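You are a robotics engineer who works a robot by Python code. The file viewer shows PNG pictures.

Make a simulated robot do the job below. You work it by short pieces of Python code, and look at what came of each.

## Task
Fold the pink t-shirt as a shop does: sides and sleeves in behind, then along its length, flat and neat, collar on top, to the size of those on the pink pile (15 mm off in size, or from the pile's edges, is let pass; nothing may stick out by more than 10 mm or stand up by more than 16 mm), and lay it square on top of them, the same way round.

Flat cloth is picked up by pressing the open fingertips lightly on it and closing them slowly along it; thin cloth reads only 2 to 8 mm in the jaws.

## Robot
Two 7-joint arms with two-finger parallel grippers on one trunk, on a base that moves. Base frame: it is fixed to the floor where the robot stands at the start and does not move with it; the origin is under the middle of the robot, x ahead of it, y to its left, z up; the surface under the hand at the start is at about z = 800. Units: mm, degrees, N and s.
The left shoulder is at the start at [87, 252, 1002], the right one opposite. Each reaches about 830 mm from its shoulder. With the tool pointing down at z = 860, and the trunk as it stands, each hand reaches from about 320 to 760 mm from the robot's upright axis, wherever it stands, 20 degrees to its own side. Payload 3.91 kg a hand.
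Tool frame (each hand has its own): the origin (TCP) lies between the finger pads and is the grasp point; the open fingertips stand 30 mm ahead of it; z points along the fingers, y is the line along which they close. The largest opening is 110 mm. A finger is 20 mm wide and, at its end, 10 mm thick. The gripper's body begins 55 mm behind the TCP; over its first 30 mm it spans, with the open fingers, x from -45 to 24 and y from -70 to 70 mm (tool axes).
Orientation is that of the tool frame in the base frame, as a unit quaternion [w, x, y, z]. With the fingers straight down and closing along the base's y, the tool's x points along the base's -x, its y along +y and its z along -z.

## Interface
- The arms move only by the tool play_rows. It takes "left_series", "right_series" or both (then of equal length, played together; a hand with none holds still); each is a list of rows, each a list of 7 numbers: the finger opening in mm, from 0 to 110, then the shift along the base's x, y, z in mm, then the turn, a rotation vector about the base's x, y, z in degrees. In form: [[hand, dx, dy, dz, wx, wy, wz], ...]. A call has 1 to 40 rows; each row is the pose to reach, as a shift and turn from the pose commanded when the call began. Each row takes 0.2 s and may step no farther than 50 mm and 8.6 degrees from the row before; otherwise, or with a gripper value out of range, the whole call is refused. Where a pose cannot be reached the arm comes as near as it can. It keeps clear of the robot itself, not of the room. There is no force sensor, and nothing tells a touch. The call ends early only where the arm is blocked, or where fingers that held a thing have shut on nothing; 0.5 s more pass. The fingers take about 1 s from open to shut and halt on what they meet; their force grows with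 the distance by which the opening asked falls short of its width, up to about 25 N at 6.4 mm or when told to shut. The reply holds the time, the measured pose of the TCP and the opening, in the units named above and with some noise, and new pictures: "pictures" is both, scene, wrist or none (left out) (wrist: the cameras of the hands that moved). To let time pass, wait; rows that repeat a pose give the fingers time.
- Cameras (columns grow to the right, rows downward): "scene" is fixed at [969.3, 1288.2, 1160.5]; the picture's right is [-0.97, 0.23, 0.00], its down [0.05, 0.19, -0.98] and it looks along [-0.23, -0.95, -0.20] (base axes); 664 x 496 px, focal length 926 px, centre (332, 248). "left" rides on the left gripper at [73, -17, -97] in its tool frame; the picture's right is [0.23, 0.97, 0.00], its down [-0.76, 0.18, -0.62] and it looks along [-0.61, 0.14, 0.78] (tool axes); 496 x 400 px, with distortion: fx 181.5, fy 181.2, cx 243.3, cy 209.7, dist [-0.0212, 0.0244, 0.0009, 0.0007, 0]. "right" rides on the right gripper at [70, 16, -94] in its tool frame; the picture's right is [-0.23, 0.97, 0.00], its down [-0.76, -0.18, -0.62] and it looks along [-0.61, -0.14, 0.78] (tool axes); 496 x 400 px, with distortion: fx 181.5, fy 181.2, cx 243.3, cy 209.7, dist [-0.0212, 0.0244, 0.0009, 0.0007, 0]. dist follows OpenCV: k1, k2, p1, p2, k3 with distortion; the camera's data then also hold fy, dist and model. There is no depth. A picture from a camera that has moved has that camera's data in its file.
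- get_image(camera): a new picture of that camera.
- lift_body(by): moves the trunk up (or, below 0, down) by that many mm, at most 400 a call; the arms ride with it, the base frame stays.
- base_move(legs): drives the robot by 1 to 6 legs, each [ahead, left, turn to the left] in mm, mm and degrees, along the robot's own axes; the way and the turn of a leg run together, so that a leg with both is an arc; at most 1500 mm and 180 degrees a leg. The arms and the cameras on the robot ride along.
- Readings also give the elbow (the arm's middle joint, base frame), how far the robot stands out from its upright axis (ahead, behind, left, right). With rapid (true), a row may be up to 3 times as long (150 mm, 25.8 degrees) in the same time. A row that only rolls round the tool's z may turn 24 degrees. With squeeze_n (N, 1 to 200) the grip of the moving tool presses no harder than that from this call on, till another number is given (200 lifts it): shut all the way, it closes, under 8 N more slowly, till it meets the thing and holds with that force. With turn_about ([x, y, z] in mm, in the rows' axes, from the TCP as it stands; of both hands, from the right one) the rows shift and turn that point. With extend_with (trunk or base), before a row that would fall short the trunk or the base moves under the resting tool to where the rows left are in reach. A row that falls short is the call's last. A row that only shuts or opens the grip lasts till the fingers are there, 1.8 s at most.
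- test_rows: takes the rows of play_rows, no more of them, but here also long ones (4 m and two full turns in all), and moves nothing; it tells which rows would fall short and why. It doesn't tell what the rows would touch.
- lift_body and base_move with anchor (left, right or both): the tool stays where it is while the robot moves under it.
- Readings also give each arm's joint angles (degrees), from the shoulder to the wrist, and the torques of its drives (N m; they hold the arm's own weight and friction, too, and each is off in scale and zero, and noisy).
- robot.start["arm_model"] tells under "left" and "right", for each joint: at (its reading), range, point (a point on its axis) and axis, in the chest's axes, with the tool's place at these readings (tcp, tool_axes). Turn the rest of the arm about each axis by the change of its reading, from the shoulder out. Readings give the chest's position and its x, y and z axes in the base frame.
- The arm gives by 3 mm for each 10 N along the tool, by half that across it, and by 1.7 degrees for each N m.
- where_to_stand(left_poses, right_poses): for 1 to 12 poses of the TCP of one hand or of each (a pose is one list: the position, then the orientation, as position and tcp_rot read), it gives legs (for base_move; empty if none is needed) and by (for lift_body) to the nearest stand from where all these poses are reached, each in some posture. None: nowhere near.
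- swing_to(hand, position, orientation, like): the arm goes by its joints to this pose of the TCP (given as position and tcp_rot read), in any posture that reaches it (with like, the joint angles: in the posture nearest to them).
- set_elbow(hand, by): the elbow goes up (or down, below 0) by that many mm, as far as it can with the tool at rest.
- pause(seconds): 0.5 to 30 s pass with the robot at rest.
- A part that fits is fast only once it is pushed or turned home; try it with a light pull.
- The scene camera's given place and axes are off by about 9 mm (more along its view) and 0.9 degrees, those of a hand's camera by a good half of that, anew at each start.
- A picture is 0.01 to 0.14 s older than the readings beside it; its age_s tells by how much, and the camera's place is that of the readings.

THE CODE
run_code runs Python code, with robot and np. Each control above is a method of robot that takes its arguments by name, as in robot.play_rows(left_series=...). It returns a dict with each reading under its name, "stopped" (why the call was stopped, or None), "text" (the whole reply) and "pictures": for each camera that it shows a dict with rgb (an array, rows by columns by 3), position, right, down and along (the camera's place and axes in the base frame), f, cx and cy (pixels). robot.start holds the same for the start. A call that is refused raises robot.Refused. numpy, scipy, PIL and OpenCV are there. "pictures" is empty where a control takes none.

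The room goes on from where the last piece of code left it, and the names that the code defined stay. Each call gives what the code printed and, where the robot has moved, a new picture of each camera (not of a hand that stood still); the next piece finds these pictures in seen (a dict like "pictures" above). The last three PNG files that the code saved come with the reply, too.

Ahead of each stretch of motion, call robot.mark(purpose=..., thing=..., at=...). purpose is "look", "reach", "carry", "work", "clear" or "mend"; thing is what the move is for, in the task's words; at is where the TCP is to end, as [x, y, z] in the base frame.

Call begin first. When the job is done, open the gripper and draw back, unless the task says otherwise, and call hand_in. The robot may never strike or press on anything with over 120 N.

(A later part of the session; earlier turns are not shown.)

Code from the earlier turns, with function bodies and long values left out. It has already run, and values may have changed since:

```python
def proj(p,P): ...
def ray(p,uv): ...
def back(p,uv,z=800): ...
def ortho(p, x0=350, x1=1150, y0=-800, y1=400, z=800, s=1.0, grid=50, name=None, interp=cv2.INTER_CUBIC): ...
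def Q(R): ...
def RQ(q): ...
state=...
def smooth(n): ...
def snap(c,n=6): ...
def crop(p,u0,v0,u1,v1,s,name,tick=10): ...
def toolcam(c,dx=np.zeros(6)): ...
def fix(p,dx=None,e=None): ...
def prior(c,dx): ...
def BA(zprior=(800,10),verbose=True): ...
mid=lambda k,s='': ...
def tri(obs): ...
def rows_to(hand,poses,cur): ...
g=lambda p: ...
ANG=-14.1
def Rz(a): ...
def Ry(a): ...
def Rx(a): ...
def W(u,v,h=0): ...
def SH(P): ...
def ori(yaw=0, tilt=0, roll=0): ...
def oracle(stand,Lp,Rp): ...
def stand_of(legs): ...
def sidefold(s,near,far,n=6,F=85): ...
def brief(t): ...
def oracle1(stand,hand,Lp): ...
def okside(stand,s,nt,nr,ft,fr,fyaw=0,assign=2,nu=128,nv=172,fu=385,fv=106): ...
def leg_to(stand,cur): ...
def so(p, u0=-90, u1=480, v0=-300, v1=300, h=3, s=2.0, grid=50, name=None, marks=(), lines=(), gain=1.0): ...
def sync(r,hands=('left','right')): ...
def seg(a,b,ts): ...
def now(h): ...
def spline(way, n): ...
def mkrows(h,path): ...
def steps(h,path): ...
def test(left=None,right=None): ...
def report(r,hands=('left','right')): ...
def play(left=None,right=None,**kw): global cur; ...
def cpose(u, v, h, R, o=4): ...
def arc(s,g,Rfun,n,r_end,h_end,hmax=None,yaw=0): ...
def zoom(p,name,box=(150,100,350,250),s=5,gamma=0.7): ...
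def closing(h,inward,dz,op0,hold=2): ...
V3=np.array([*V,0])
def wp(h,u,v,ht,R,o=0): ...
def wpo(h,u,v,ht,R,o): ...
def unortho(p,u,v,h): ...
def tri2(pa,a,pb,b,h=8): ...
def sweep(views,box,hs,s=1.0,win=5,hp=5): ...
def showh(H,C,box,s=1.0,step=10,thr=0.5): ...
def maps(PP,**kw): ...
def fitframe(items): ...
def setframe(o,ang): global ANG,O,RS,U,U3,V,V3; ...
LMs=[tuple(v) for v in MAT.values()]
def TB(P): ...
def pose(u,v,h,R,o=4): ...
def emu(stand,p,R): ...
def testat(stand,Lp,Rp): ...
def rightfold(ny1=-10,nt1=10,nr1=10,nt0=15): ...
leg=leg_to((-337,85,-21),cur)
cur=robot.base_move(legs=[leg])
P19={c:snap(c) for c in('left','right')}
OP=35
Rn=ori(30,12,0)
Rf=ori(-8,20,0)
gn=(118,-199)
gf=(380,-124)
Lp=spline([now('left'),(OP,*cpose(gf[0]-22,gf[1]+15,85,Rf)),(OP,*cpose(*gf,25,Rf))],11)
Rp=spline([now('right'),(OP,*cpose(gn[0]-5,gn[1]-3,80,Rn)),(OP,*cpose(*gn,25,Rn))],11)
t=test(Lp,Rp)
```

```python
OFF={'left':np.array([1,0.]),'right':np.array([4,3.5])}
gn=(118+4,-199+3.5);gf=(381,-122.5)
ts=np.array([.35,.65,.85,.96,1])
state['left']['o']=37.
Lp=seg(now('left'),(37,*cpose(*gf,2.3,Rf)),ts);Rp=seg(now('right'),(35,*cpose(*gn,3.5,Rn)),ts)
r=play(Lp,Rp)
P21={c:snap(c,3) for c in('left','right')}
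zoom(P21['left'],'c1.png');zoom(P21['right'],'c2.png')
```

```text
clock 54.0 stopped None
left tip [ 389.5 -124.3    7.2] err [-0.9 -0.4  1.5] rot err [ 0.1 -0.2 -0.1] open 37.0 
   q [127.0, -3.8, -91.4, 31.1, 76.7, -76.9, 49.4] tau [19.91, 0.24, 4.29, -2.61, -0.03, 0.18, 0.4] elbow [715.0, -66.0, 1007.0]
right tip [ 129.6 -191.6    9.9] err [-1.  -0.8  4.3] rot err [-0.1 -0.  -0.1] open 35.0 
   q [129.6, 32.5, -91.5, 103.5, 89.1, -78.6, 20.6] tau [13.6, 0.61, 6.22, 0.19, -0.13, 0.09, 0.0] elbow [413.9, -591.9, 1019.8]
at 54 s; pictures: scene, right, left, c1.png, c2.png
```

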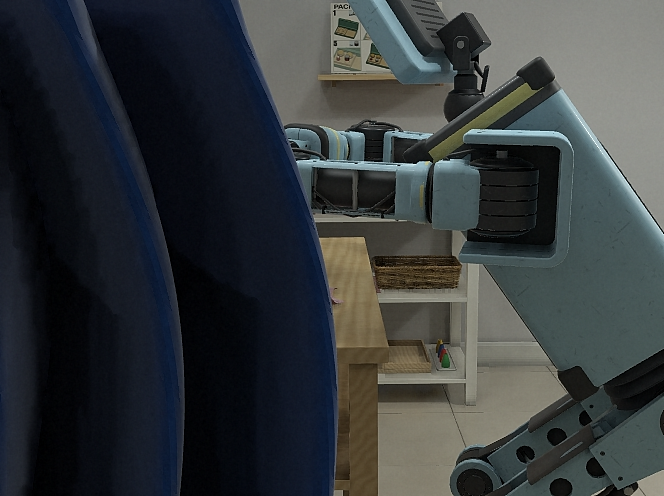

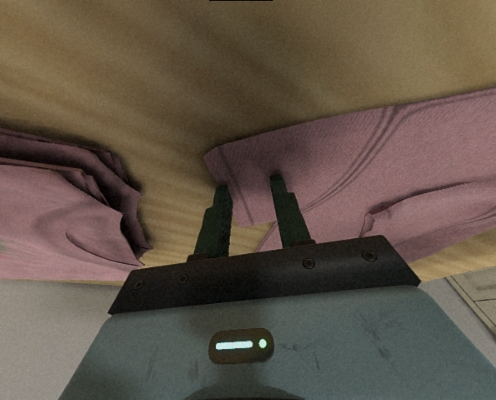

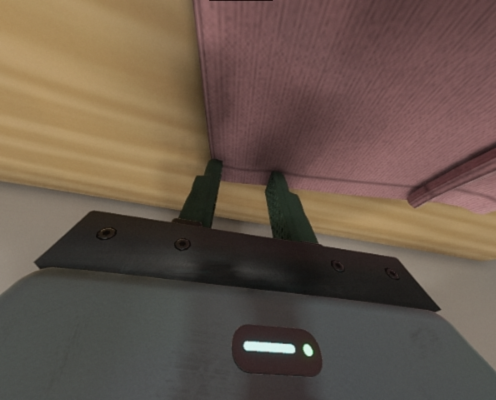

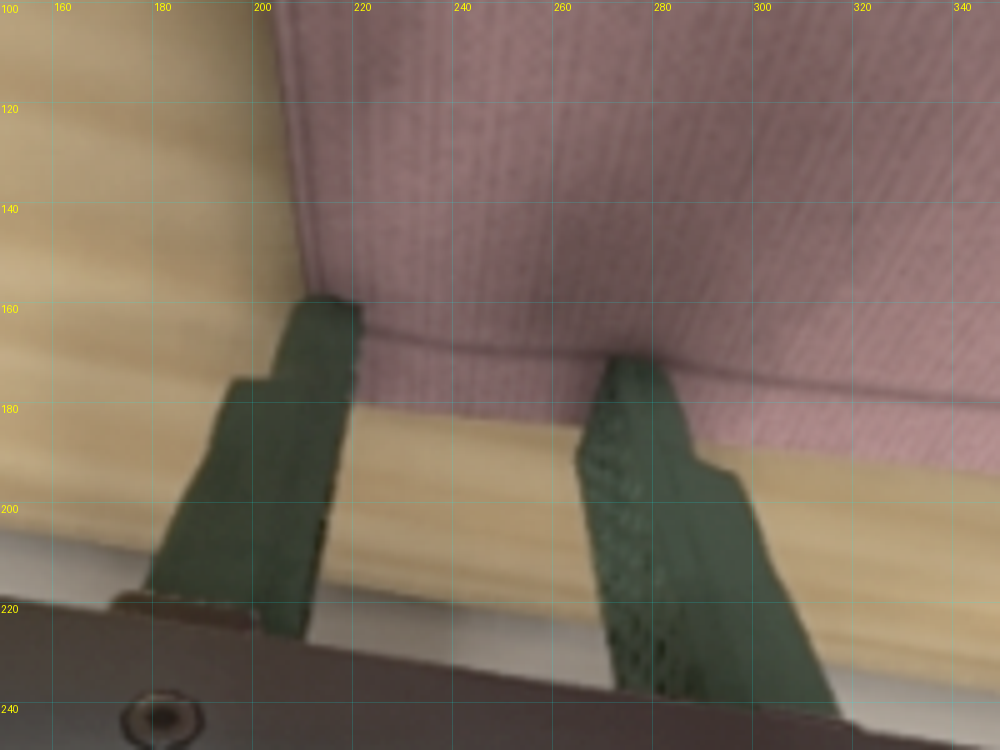

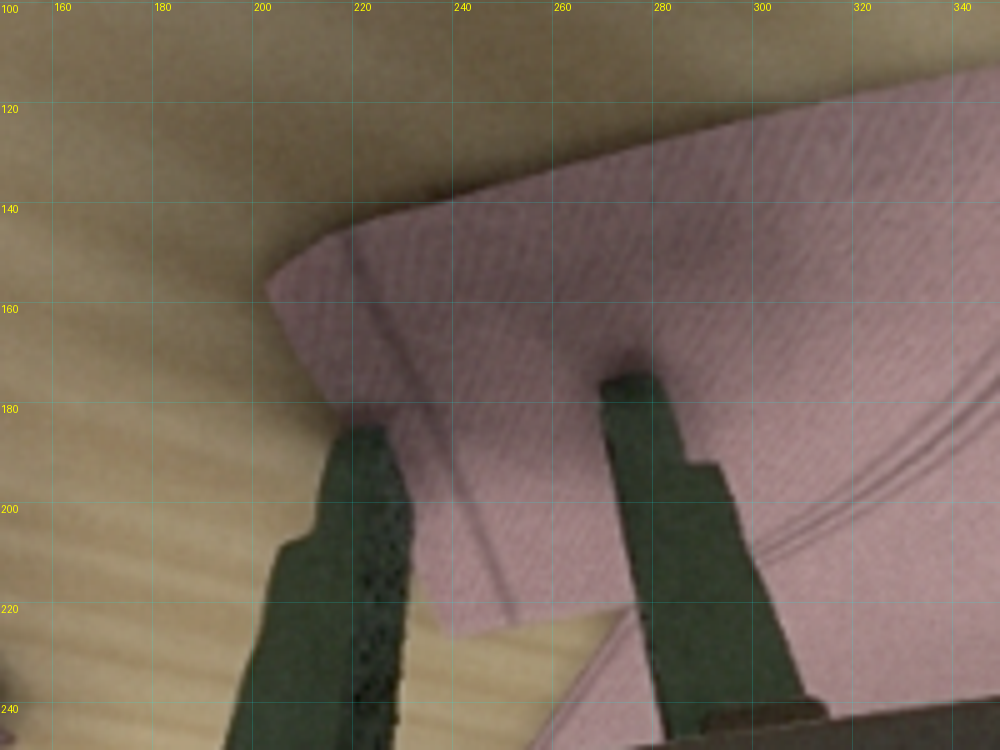

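```python
HC={'left':3.8,'right':7.8}
robot.mark(purpose='work',thing='right sleeve and side of the pink t-shirt',at=list(map(float,wp('right',112,0,14,ori(-20,8,-12))[1])))
r=play(closing('left',V3,-1.2,37),closing('right',V3,1.3,35))
P22={c:snap(c,3) for c in('left','right')}
zoom(P22['left'],'c1.png',(100,50,400,250),4);zoom(P22['right'],'c2.png',(100,50,400,250),4)
```

```text
Traceback (most recent call last):
  File "code48", line 4, in <module>
    r=play(closing('left',V3,-1.2,37),closing('right',V3,1.3,35))
  File "code22", line 33, in play
    r=robot.play_rows(**{h+'_series':mkrows(h,p) for h,p in paths.items()},**kw);cur=r
Refused: give rows for one hand, or as many for the one as for the other
at 54 s; pictures: none, as the robot has not moved
```

```python
r=play(closing('left',V3,-1.2,37,hold=2),closing('right',V3,1.3,35,hold=3))
P22={c:snap(c,3) for c in('left','right')}
zoom(P22['left'],'c1.png',(100,50,400,250),4);zoom(P22['right'],'c2.png',(100,50,400,250),4)
```

```text
clock 61.7 stopped None
left tip [ 391.2 -107.7    7.2] err [-1.6  0.   2.6] rot err [-0.2 -0.3 -0.1] open 3.6 
   q [127.6, 1.1, -93.9, 38.7, 78.4, -76.4, 52.4] tau [19.49, -0.08, 4.93, -3.51, -0.17, 0.35, 0.29] elbow [730.1, -42.1, 1011.8]
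right tip [ 122.5 -177.5    9.9] err [-0.4 -0.2  3. ] rot err [-0.3 -0.2 -0.1] open 5.0 
   q [129.4, 31.5, -91.5, 105.4, 88.3, -78.7, 23.5] tau [14.72, 0.16, 6.67, 0.55, 0.2, -0.2, 0.07] elbow [418.1, -588.9, 1020.9]
at 62 s; pictures: scene, right, left, c1.png, c2.png
```

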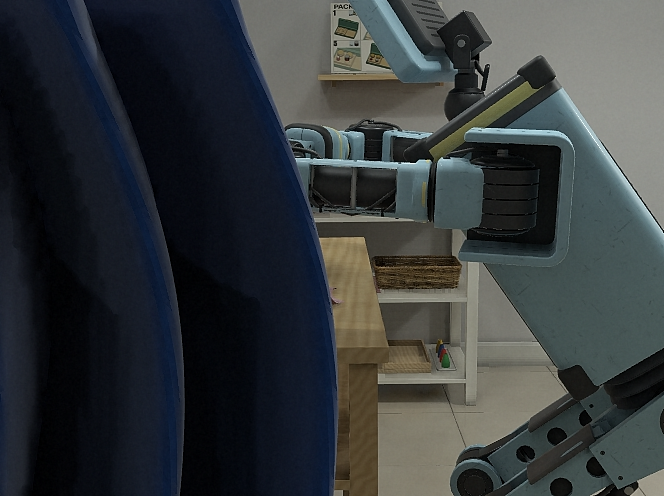

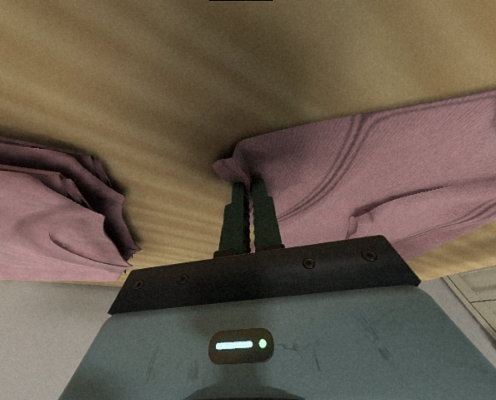

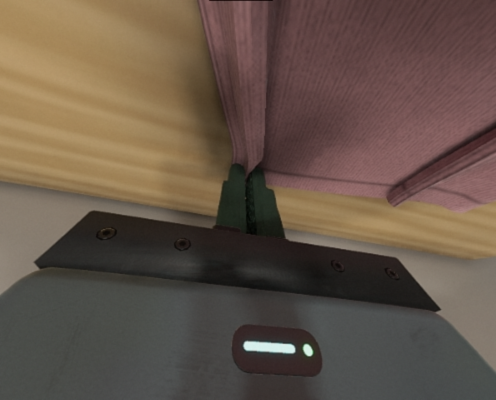

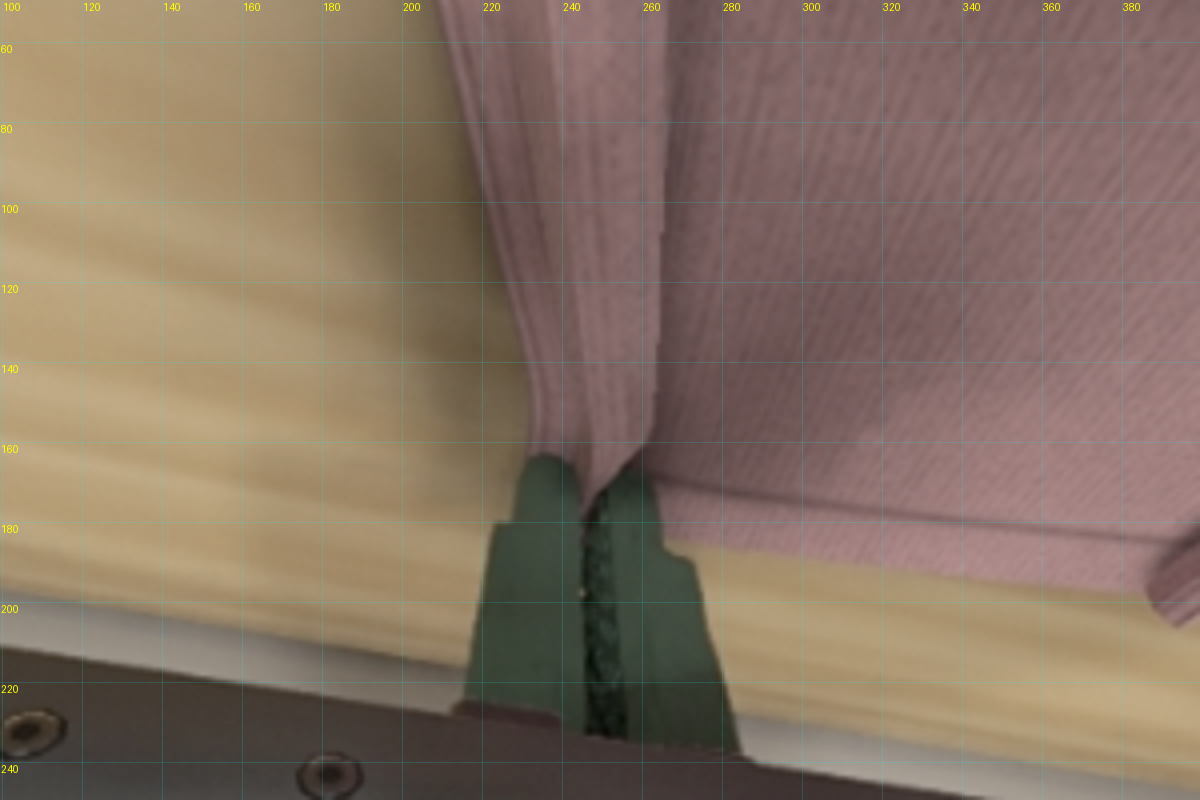

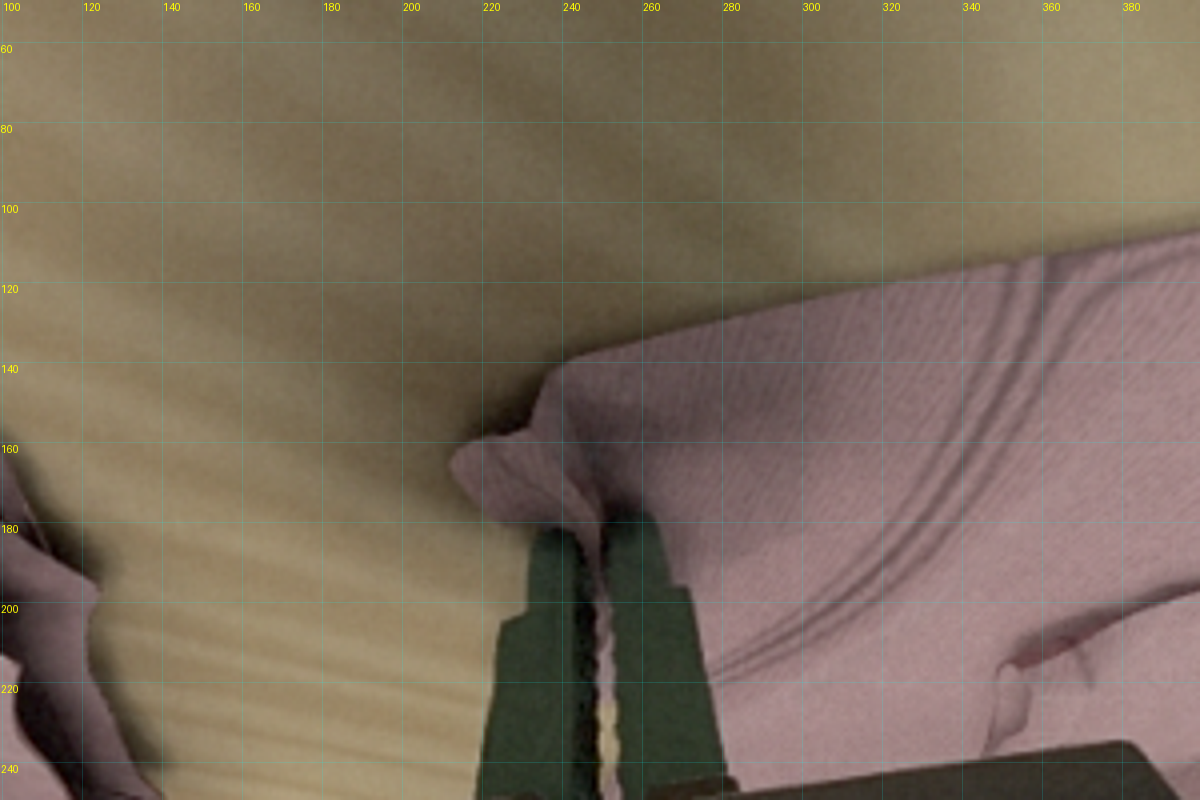

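```python
Rp=spline([now('right'),wp('right',110,-165,17,ori(27,12,-1)),wp('right',110,-130,50,ori(18,12,-3)),wp('right',110,-88,81,ori(6,11,-6)),wp('right',110,-52,64,ori(-6,10,-9)),wp('right',110,-23,40,ori(-15,8,-12)),wp('right',110,-4,17,ori(-22,6,-15))],16)
Lp=spline([now('left'),wp('left',381,-100,9,ori(-7,20,-5)),wp('left',381,-86,21,ori(-5,20,-15)),wp('left',381,-68,32,ori(-2,20,-29)),wp('left',381,-61,28,ori(0,20,-39)),wp('left',381,-67,17,ori(0,20,-43)),wp('left',381,-78,7,ori(0,20,-43))],16)
t=test(Lp,Rp);print(t,steps('left',Lp),steps('right',Rp))
for i in range(0,16,2): print(SH(Lp[i][1]+Lp[i][2].apply([0,0,30])).round(),SH(Rp[i][1]+Rp[i][2].apply([0,0,30])).round())
if t.startswith('every'):
    r=play(Lp,Rp)
    P23={c:snap(c) for c in('left','right')}
    so(fix(P23['left']),name='c1.png',s=3,u0=240,u1=480,v0=-200,v1=120,h=12,grid=20,gain=1.3,marks=LMs)
    so(fix(P23['right']),name='c2.png',s=3,u0=0,u1=300,v0=-160,v1=140,h=14,grid=20,gain=1.3,marks=LMs)
    print(SH(fix(P23['left'])['position']),SH(fix(P23['right'])['position']))
```

```text
every row is in reach (np.float64(10.916203012691788), np.float64(3.6129160188490057)) (np.float64(20.219368376402205), np.float64(4.384144619864803))
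[ 392. -105.    9.] [ 123. -169.   15.]
[391. -99.  20.] [ 123. -146.   38.]
[391. -90.  28.] [ 123. -120.   64.]
[391. -80.  36.] [124. -92.  89.]
[391. -70.  43.] [124. -67.  87.]
[391. -62.  44.] [124. -44.  72.]
[391. -59.  41.] [124. -22.  53.]
[391. -67.  28.] [123.  -8.  36.]
clock 65.4 stopped None
left tip [390.5 -76.3  21.4] err [-1.  -0.5  0.7] rot err [ 0.1  0.1 -0. ] open 3.3 
   q [117.5, 32.7, -82.3, 76.9, 80.0, -45.2, 73.5] tau [19.9, 0.47, 9.75, -1.7, 0.02, 0.85, 0.36] elbow [775.0, 135.1, 964.1]
right tip [123.2  -4.1  29.9] err [-0.  -0.3  0.5] rot err [ 0.1 -0.1 -0.2] open 5.0 
   q [139.0, -9.2, -98.0, 84.0, 93.3, -95.9, 92.2] tau [15.76, 2.86, 7.66, -1.64, -0.19, -0.58, 0.05] elbow [537.1, -389.9, 1073.0]
[284.16561944 -22.09382062 102.74775323] [ 42.37727819  78.02965427 135.88358753]
at 65 s; pictures: scene, right, left, c1.png, c2.png
```

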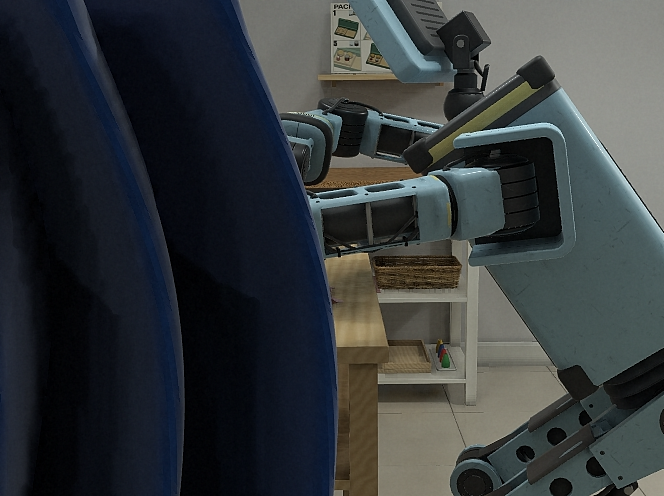

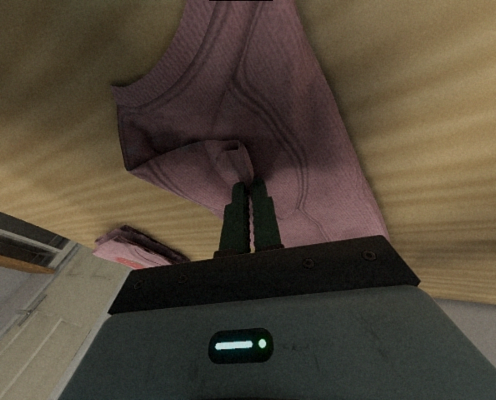

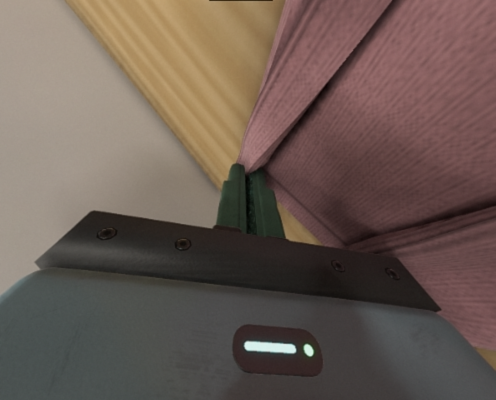

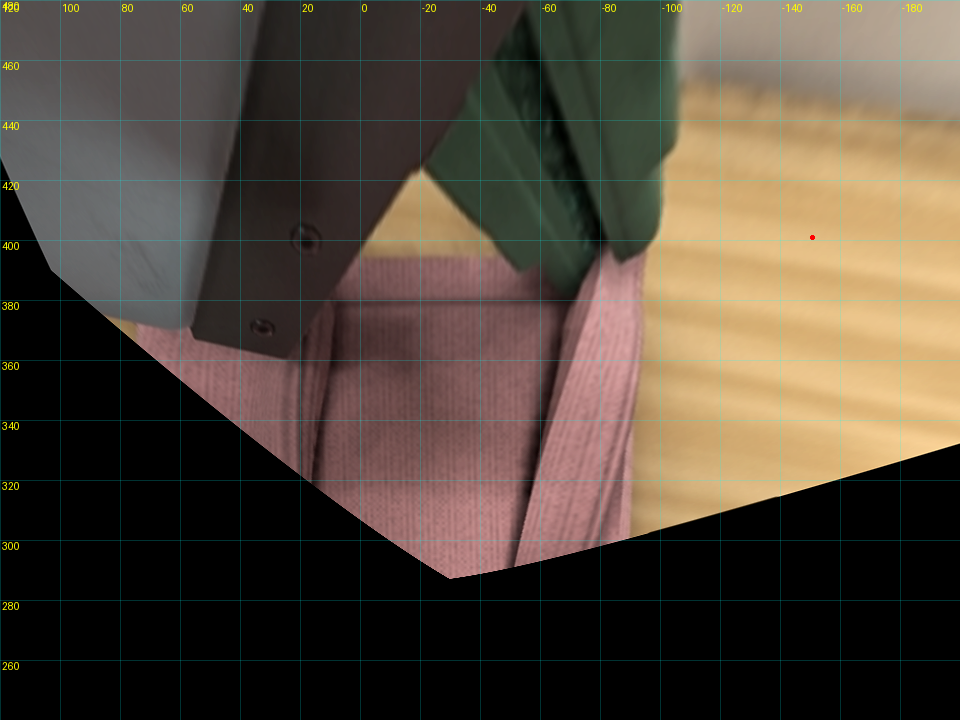

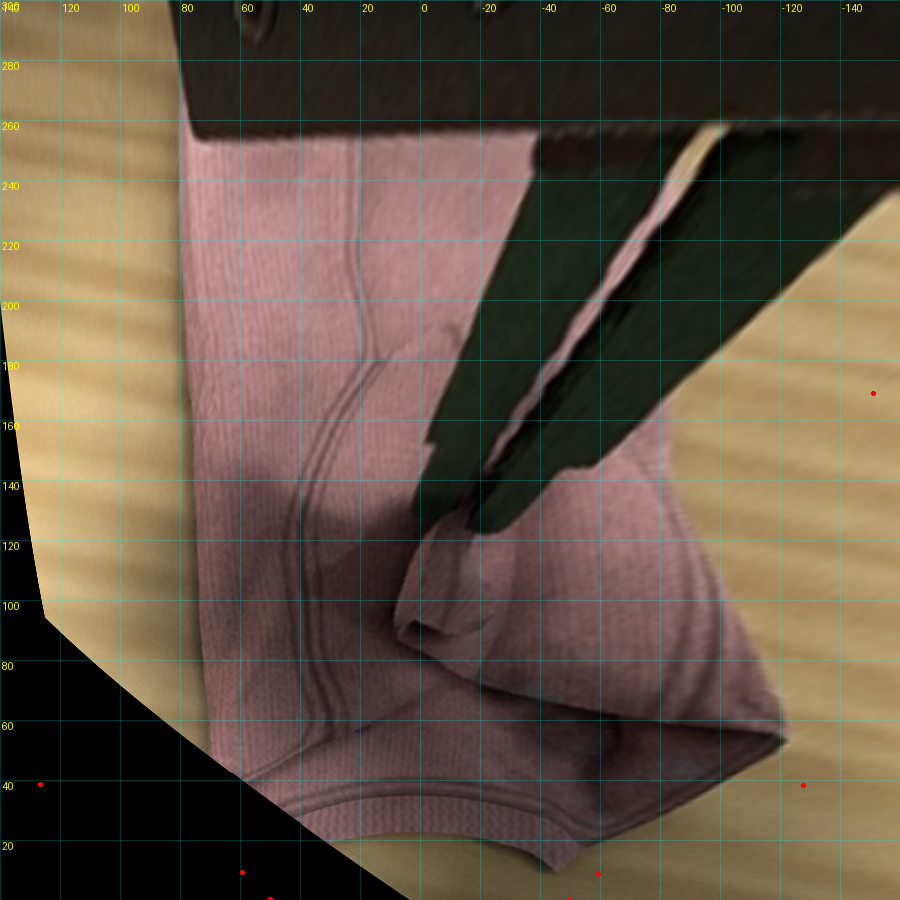

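```python
Lp=seg(now('left'),wpo('left',381,-67,7,ori(0,18,-34),22),[.3,.6,.85,1]);Rp=seg(now('right'),wpo('right',114,5,15,ori(-24,6,-10),22),[.3,.6,.85,1])
Lp+=seg(Lp[-1],wpo('left',382,-24,7,ori(0,8,-6),22),smooth(6));Rp+=seg(Rp[-1],wpo('right',127,36,12,ori(-24,6,0),22),smooth(6))
t=test(Lp,Rp);print(t,steps('left',Lp),steps('right',Rp))
if t.startswith('every'):
    r=play(Lp,Rp)
    P24={c:snap(c) for c in('left','right')}
    zoom(P24['left'],'c1.png',(100,0,496,270),3);zoom(P24['right'],'c2.png',(60,20,400,270),3)
    so(fix(P24['right']),name='c3.png',s=3,u0=0,u1=300,v0=-160,v1=140,h=14,grid=20,gain=1.3,marks=LMs)
```

```text
every row is in reach (np.float64(6.033906414150387), np.float64(6.049694322111007)) (np.float64(5.982018081883098), np.float64(2.0370370370370376))
clock 67.8 stopped None
left tip [392.4 -24.5  14.4] err [-0.5 -0.5  0.1] rot err [-0.2  0.1  0.1] open 22.4 
   q [127.6, 15.4, -89.0, 48.0, 87.6, -82.7, 54.1] tau [22.81, 0.16, 6.74, -2.59, -0.13, 0.38, 0.34] elbow [763.0, 34.9, 1013.9]
right tip [140.   35.4  21.3] err [-0.2  0.1  0.4] rot err [-0.2 -0.1 -0.3] open 21.8 
   q [133.8, -7.5, -93.1, 81.7, 92.5, -87.5, 92.5] tau [17.13, 2.12, 8.32, -0.89, -0.17, -0.32, 0.02] elbow [539.0, -401.0, 1047.0]
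at 68 s; pictures: scene, right, left, c1.png, c2.png, c3.png
```

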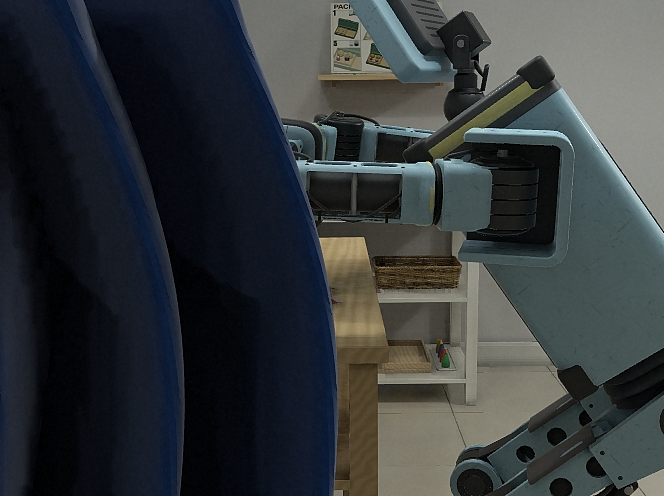

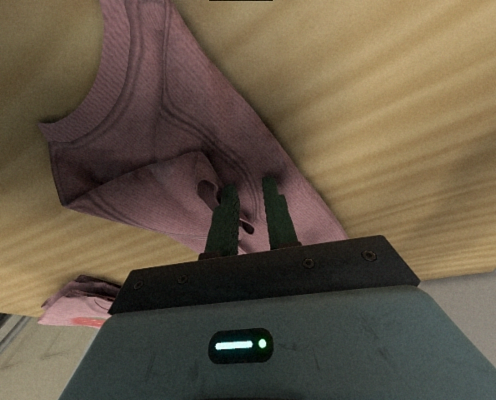

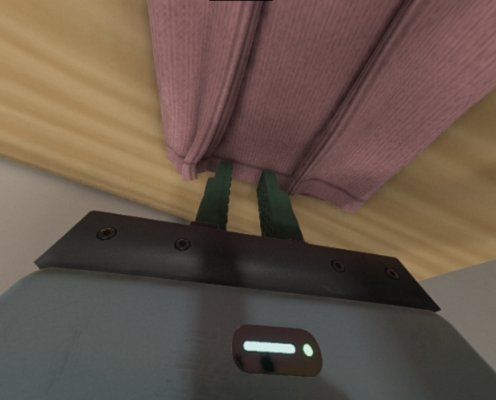

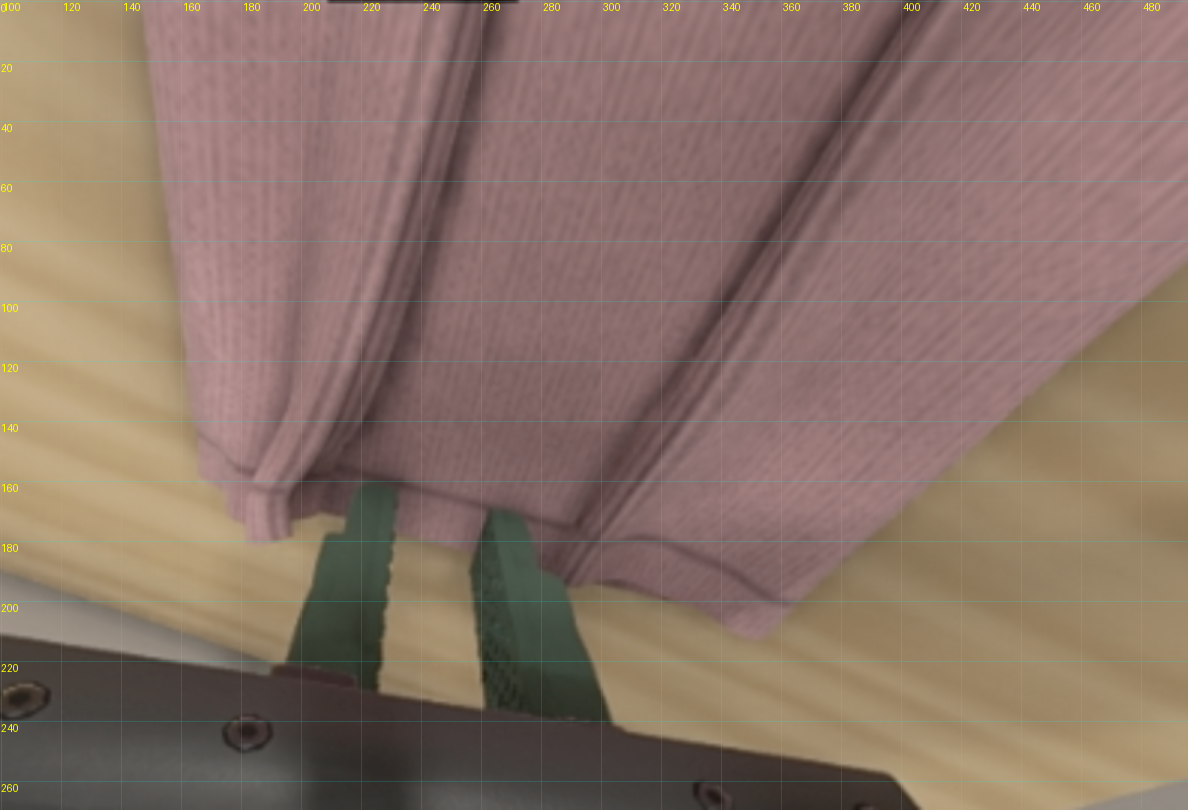

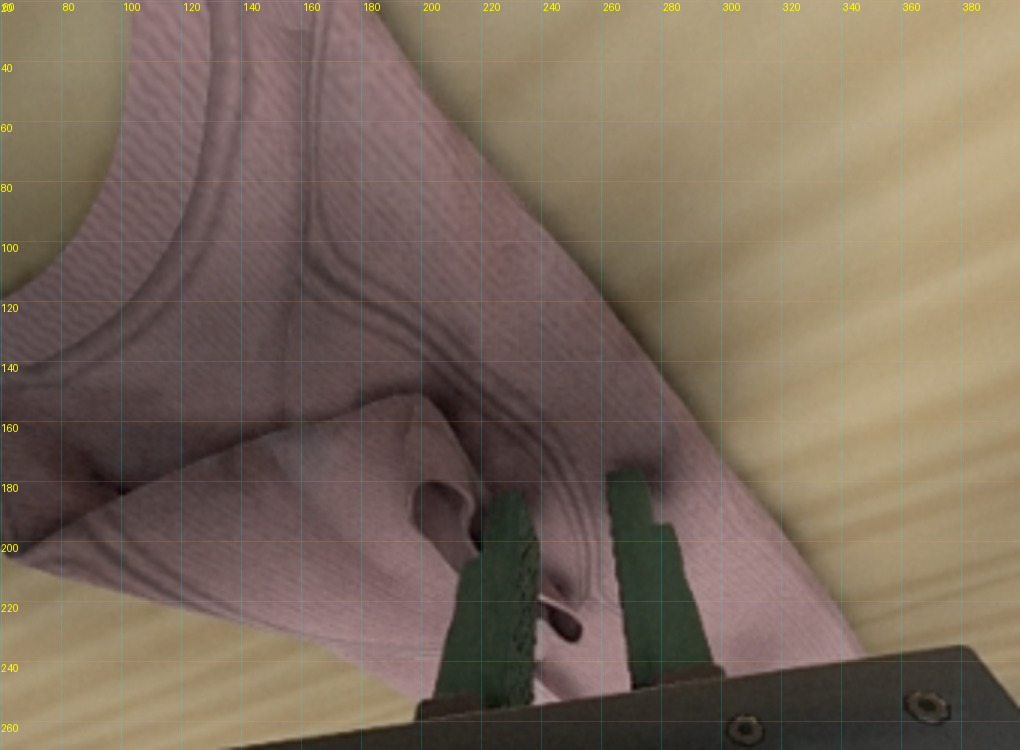

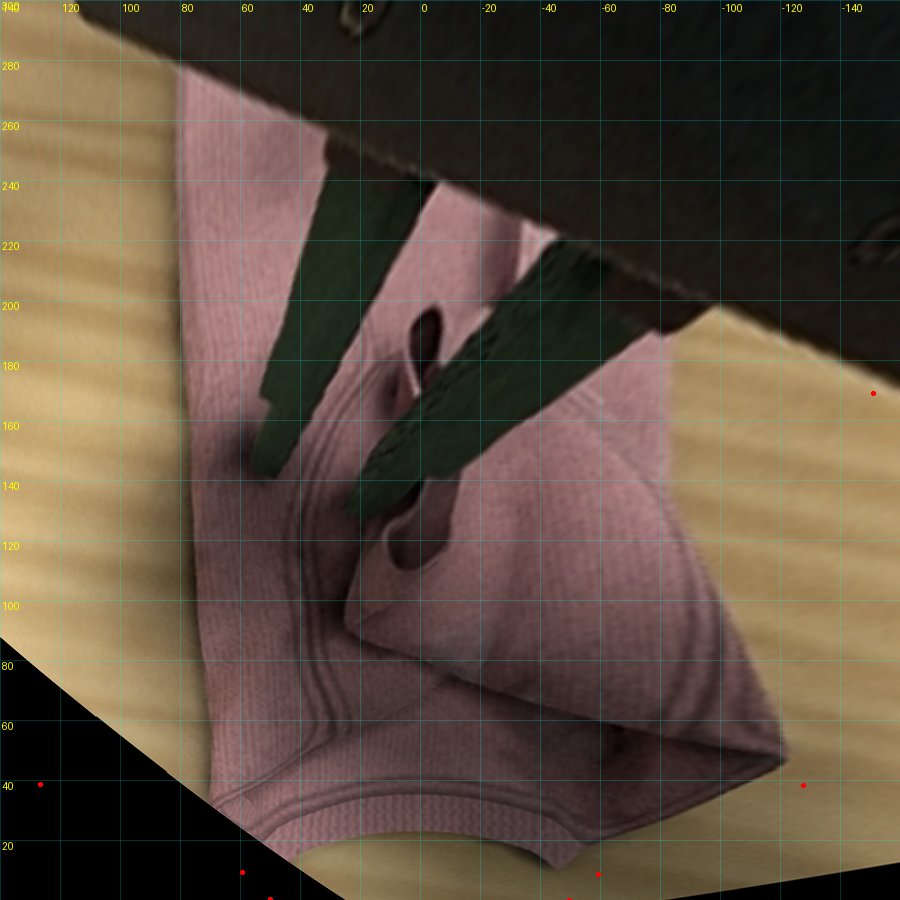

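```python
so(fix(P24['left']),name='c1.png',s=4,u0=280,u1=440,v0=-130,v1=110,h=8,grid=20,gain=1.3,marks=LMs)
print(SH(fix(P24['left'])['position']),SH(fix(P24['right'])['position']))
A_,B_=fix(P23['right']),fix(P24['right'])
print('shoulder corner',tri2(A_,(53,-122),B_,(46,-122),14))
```

```text
[308.15861054 -27.49666272 131.67768073] [ 60.24115212  90.15224824 144.62034759]
shoulder corner (array([ 49.9, -63.9,  49.6]), np.float64(0.2))
at 68 s; pictures: c1.png
```

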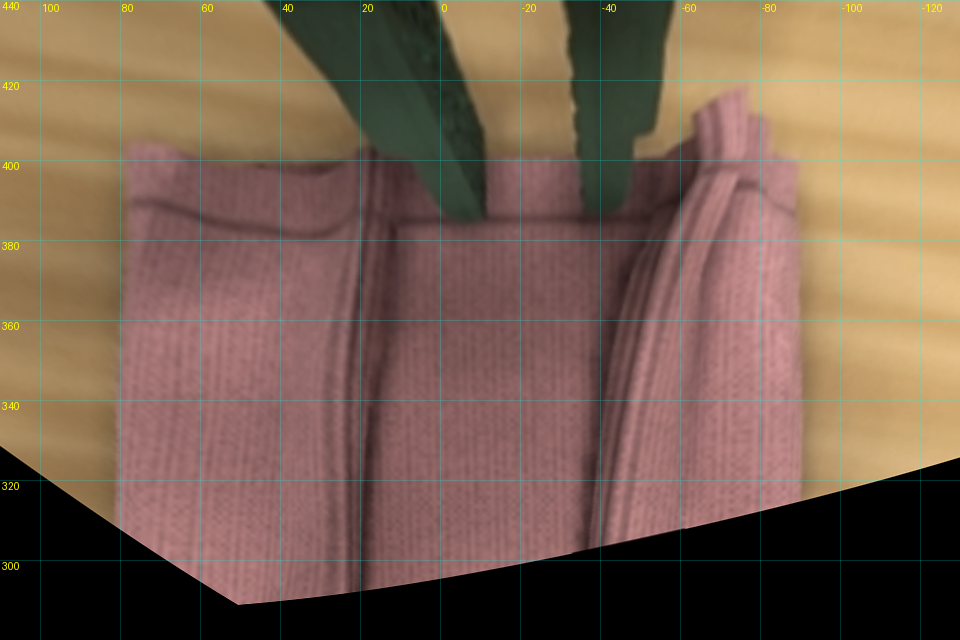

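```python
robot.mark(purpose='work',thing='right hem edge and cuff of the pink t-shirt',at=list(map(float,pose(386,-48,6,ori(0,6,0))[0])))
R1=ori(0,7,0)
Lp=spline([now('left'),(16,*pose(388,-30,36,R1)),(3,*pose(387,-72,40,R1)),(3,*pose(386,-85,28,R1)),(3,*pose(386,-84,17,R1))],8)
Lp+=spline([Lp[-1],(3,*pose(386,-66,14.5,R1)),(3,*pose(386,-49,12.5,R1))],5)
Lp+=seg(Lp[-1],(3,*pose(386,-48,3,R1)),[.5,.9,1])
Rp=spline([now('right'),(24,*pose(138,34,60,ori(-22,5,2))),(34,*pose(110,-70,150,ori(-5,2,2))),(40,*pose(95,-215,190,ori(12,0,0)))],16)
t=test(Lp,Rp);print(t,steps('left',Lp),steps('right',Rp))
if t.startswith('every'):
    r=play(Lp,Rp)
    P25={c:snap(c) for c in('left','right')}
    so(fix(P25['right']),name='c1.png',s=3,u0=-20,u1=320,v0=-160,v1=140,h=14,grid=20,gain=1.3,marks=LMs)
    zoom(P25['left'],'c2.png',(100,0,496,270),3)
```

```text
left hand would fall short: row 5, 6, 7, 8, 9 (row 5: the arm would meet the other arm; short by 4.0 mm and 0.0 degrees; another posture of the arm reaches the last pose; with extend_with the robot looks for a place from which the rows are in reach)
right hand would fall short: row 6 (row 6: the arm would meet the other arm; short by 19.0 mm and 2.0 degrees; another posture of the arm reaches the last pose; with extend_with the robot looks for a place from which the rows are in reach) (np.float64(19.791586673329803), np.float64(2.260009637751295)) (np.float64(28.916122398745237), np.float64(3.165659269033895))
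at 68 s; pictures: scene
```

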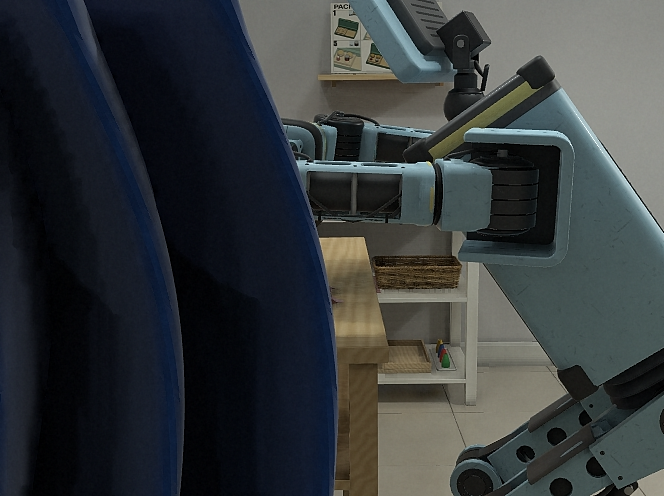

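```python
Lp=spline([now('left'),(18,*pose(390,-25,30,R1))],4)
Lp+=spline([Lp[-1],(8,*pose(388,-45,40,R1)),(3,*pose(387,-74,40,R1)),(3,*pose(386,-85,28,R1)),(3,*pose(386,-84,17,R1))],6)
Lp+=spline([Lp[-1],(3,*pose(386,-66,14.5,R1)),(3,*pose(386,-49,12.5,R1))],5)
Lp+=seg(Lp[-1],(3,*pose(386,-48,3,R1)),[.5,.9,1])
Rp=spline([now('right'),(24,*pose(134,30,58,ori(-20,7,5))),(34,*pose(105,-80,130,ori(-5,4,6))),(40,*pose(95,-215,190,ori(12,0,0)))],11)
Rp+=[Rp[-1]]*(len(Lp)-len(Rp))
t=test(Lp,Rp);print(t,steps('left',Lp),steps('right',Rp))
if t.startswith('every'):
    r=play(Lp,Rp)
    P25={c:snap(c) for c in('left','right')}
    so(fix(P25['right']),name='c1.png',s=3,u0=-20,u1=320,v0=-160,v1=140,h=14,grid=20,gain=1.3,marks=LMs)
    zoom(P25['left'],'c2.png',(100,0,496,270),3)
```

```text
left hand would fall short: row 8, 9, 10, 11 (row 8: the arm is stretched; short by 12.0 mm and 0.0 degrees; another posture of the arm reaches the last pose; with extend_with the robot looks for a place from which the rows are in reach) (np.float64(17.69710869624061), np.float64(1.8057978211408499)) (np.float64(39.76279472356504), np.float64(4.5677240318787895))
at 68 s; pictures: scene
```

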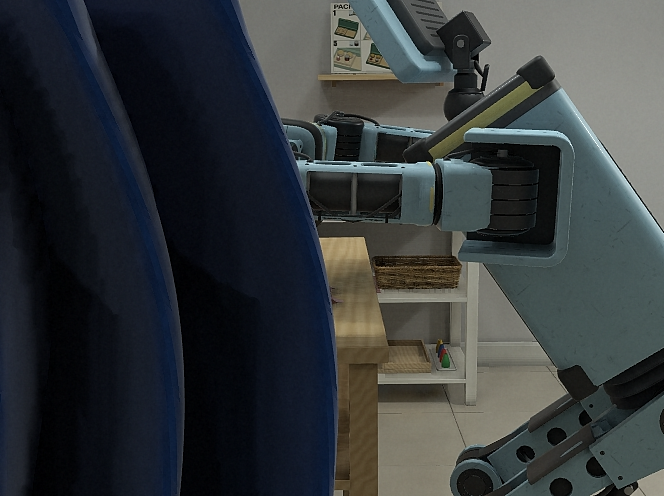

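```python
R2=ori(0,14,-3);R3=ori(0,8,-2)
Lp=spline([now('left'),(18,*pose(390,-25,30,ori(0,10,-4)))],4)
Lp+=spline([Lp[-1],(8,*pose(388,-45,40,R2)),(3,*pose(387,-74,40,R2)),(3,*pose(387,-85,28,R2)),(3,*pose(387,-84,16,R2))],6)
Lp+=spline([Lp[-1],(3,*pose(387,-66,13.5,ori(0,11,-2))),(3,*pose(386,-49,12,R3))],5)
Lp+=seg(Lp[-1],(3,*pose(386,-48,2.5,R3)),[.5,.9,1])
t=test(Lp,Rp);print(t,steps('left',Lp),steps('right',Rp))
if t.startswith('every'):
    r=play(Lp,Rp)
    P25={c:snap(c) for c in('left','right')}
    so(fix(P25['right']),name='c1.png',s=3,u0=-20,u1=320,v0=-160,v1=140,h=14,grid=20,gain=1.3,marks=LMs)
    zoom(P25['left'],'c2.png',(100,0,496,270),3)
```

```text
every row is in reach (np.float64(17.916578641351997), np.float64(2.378410849767904)) (np.float64(39.76279472356504), np.float64(4.5677240318787895))
clock 71.7 stopped None
left tip [385.5 -48.2   7.7] err [-0.7 -0.1  3.4] rot err [-0.1 -0.2  0. ] open 2.3 
   q [127.5, 8.0, -90.8, 40.0, 86.3, -84.4, 53.2] tau [18.64, 0.12, 5.01, -2.7, -0.04, -0.06, 0.33] elbow [748.8, -5.9, 1014.2]
right tip [  93.6 -215.4  190.9] err [-1.3 -0.3  0.9] rot err [ 0.2  0.1 -0.1] open 38.9 
   q [145.3, 28.0, -82.1, 90.7, 108.6, -106.4, 34.0] tau [16.75, 0.29, 7.68, -1.43, -0.11, -0.25, 0.06] elbow [417.1, -567.1, 1111.3]
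at 72 s; pictures: scene, right, left, c1.png, c2.png
```

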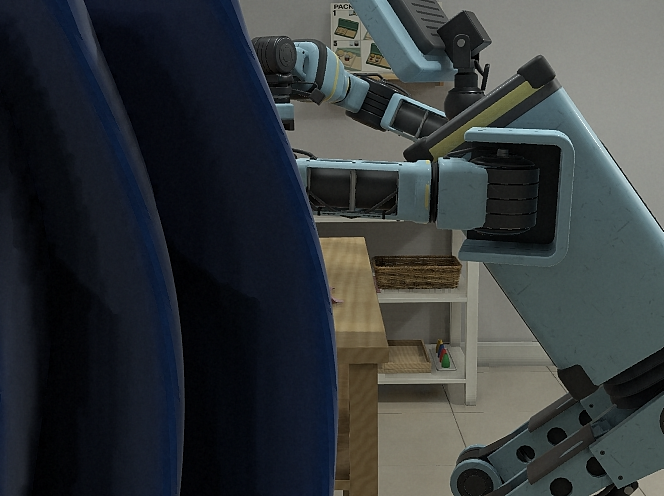

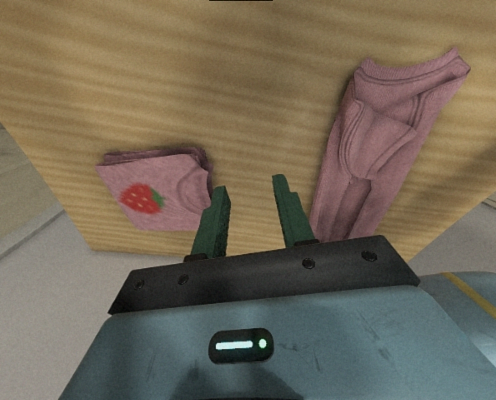

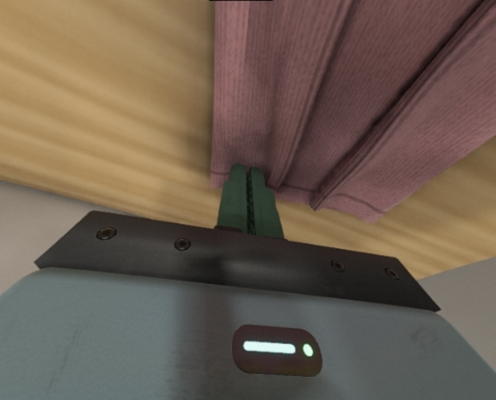

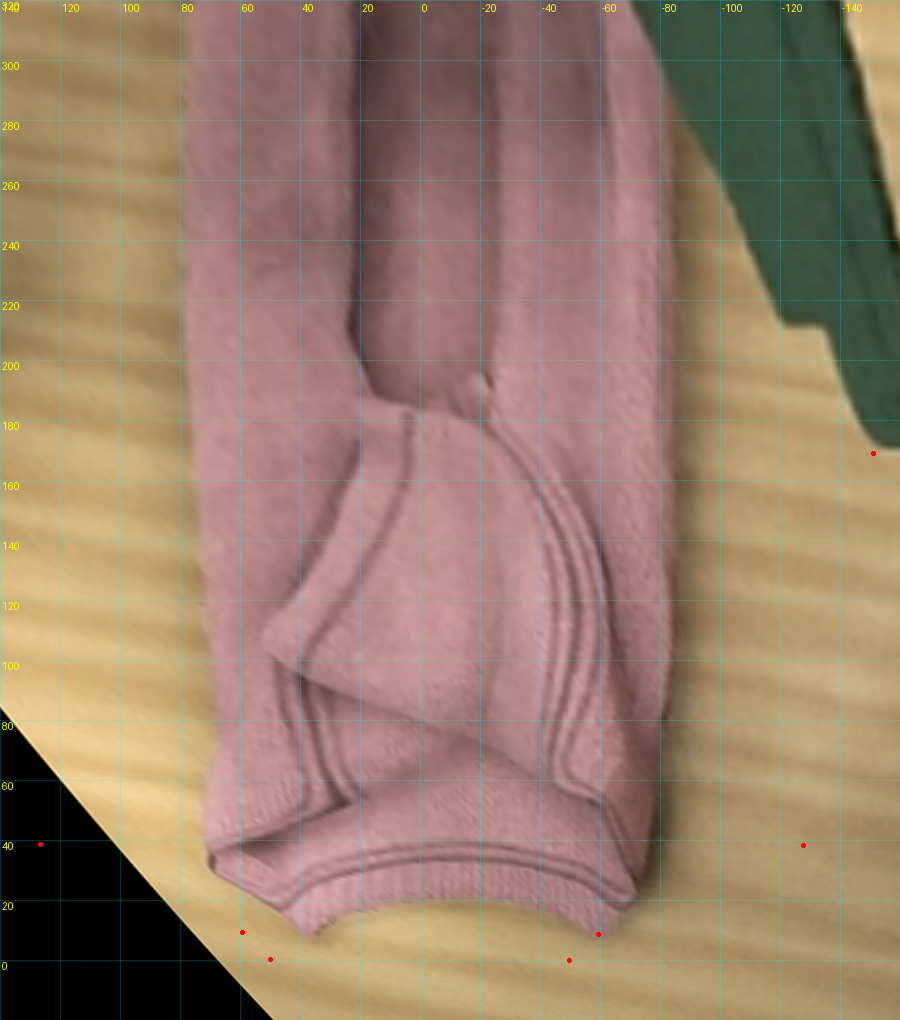

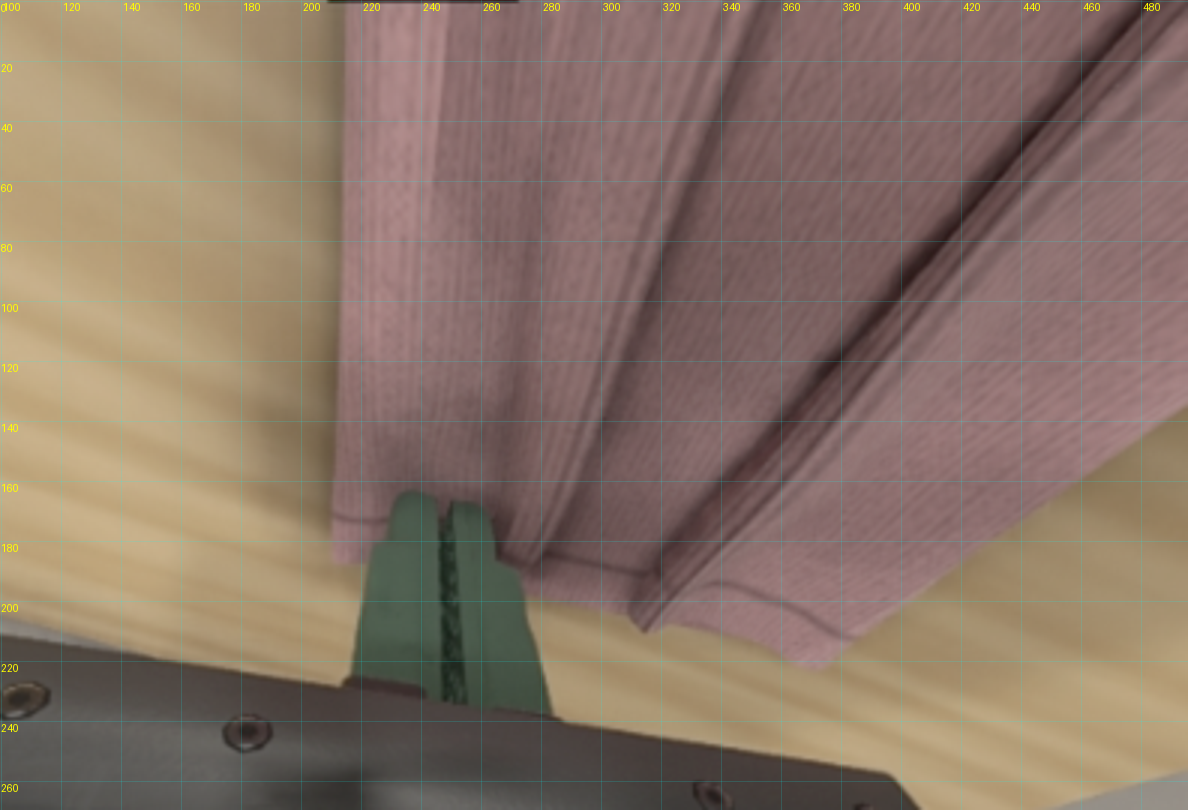

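```python
A_,B_=fix(P24['right']),fix(P25['right'])
print('shoulder apex',tri2(A_,(46,-122),B_,(53,-60),14),'cuff tip',tri2(A_,(115,6),B_,(108,52),14))
Lp=spline([now('left'),(3,*pose(386,-48,28,R3)),(20,*pose(300,0,100,ori(-8,6,-2))),(44,*pose(135,25,110,ori(-20,0,-4)))],10)
t=test(Lp,None);print(t,steps('left',Lp))
if t.startswith('every'):
    r=play(Lp,None)
    P26={c:snap(c) for c in('left','right')}
    so(fix(P26['left']),name='c1.png',s=3.5,u0=0,u1=280,v0=-140,v1=120,h=18,grid=20,gain=1.3,marks=LMs)
    so(fix(P26['right']),name='c2.png',s=2.4,u0=-20,u1=430,v0=-140,v1=120,h=12,grid=20,gain=1.3,marks=LMs)
    print(SH(fix(P26['left'])['position']),SH(fix(P26['right'])['position']))
```

```text
shoulder apex (array([ 49.1, -74.6,  43.2]), np.float64(0.1)) cuff tip (array([100.2,  26.1,  44.8]), np.float64(2.0))
every row is in reach (np.float64(43.82070010634898), np.float64(3.133917930719097))
clock 74.2 stopped None
left tip [134.8  25.8 111. ] err [-0.2  0.6  0. ] rot err [ 0.3 -0.1 -0.1] open 44.6 
   q [137.6, 34.6, -82.0, 110.5, 103.8, -96.5, 78.4] tau [15.29, -0.64, 9.11, -4.7, 0.07, 0.12, 0.25] elbow [770.0, 149.0, 1065.0]
[ 66.32344336  42.4391823  237.13707116] [  12.15746249 -215.43347751  323.31937399]
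at 74 s; pictures: scene, left, c1.png, c2.png
```

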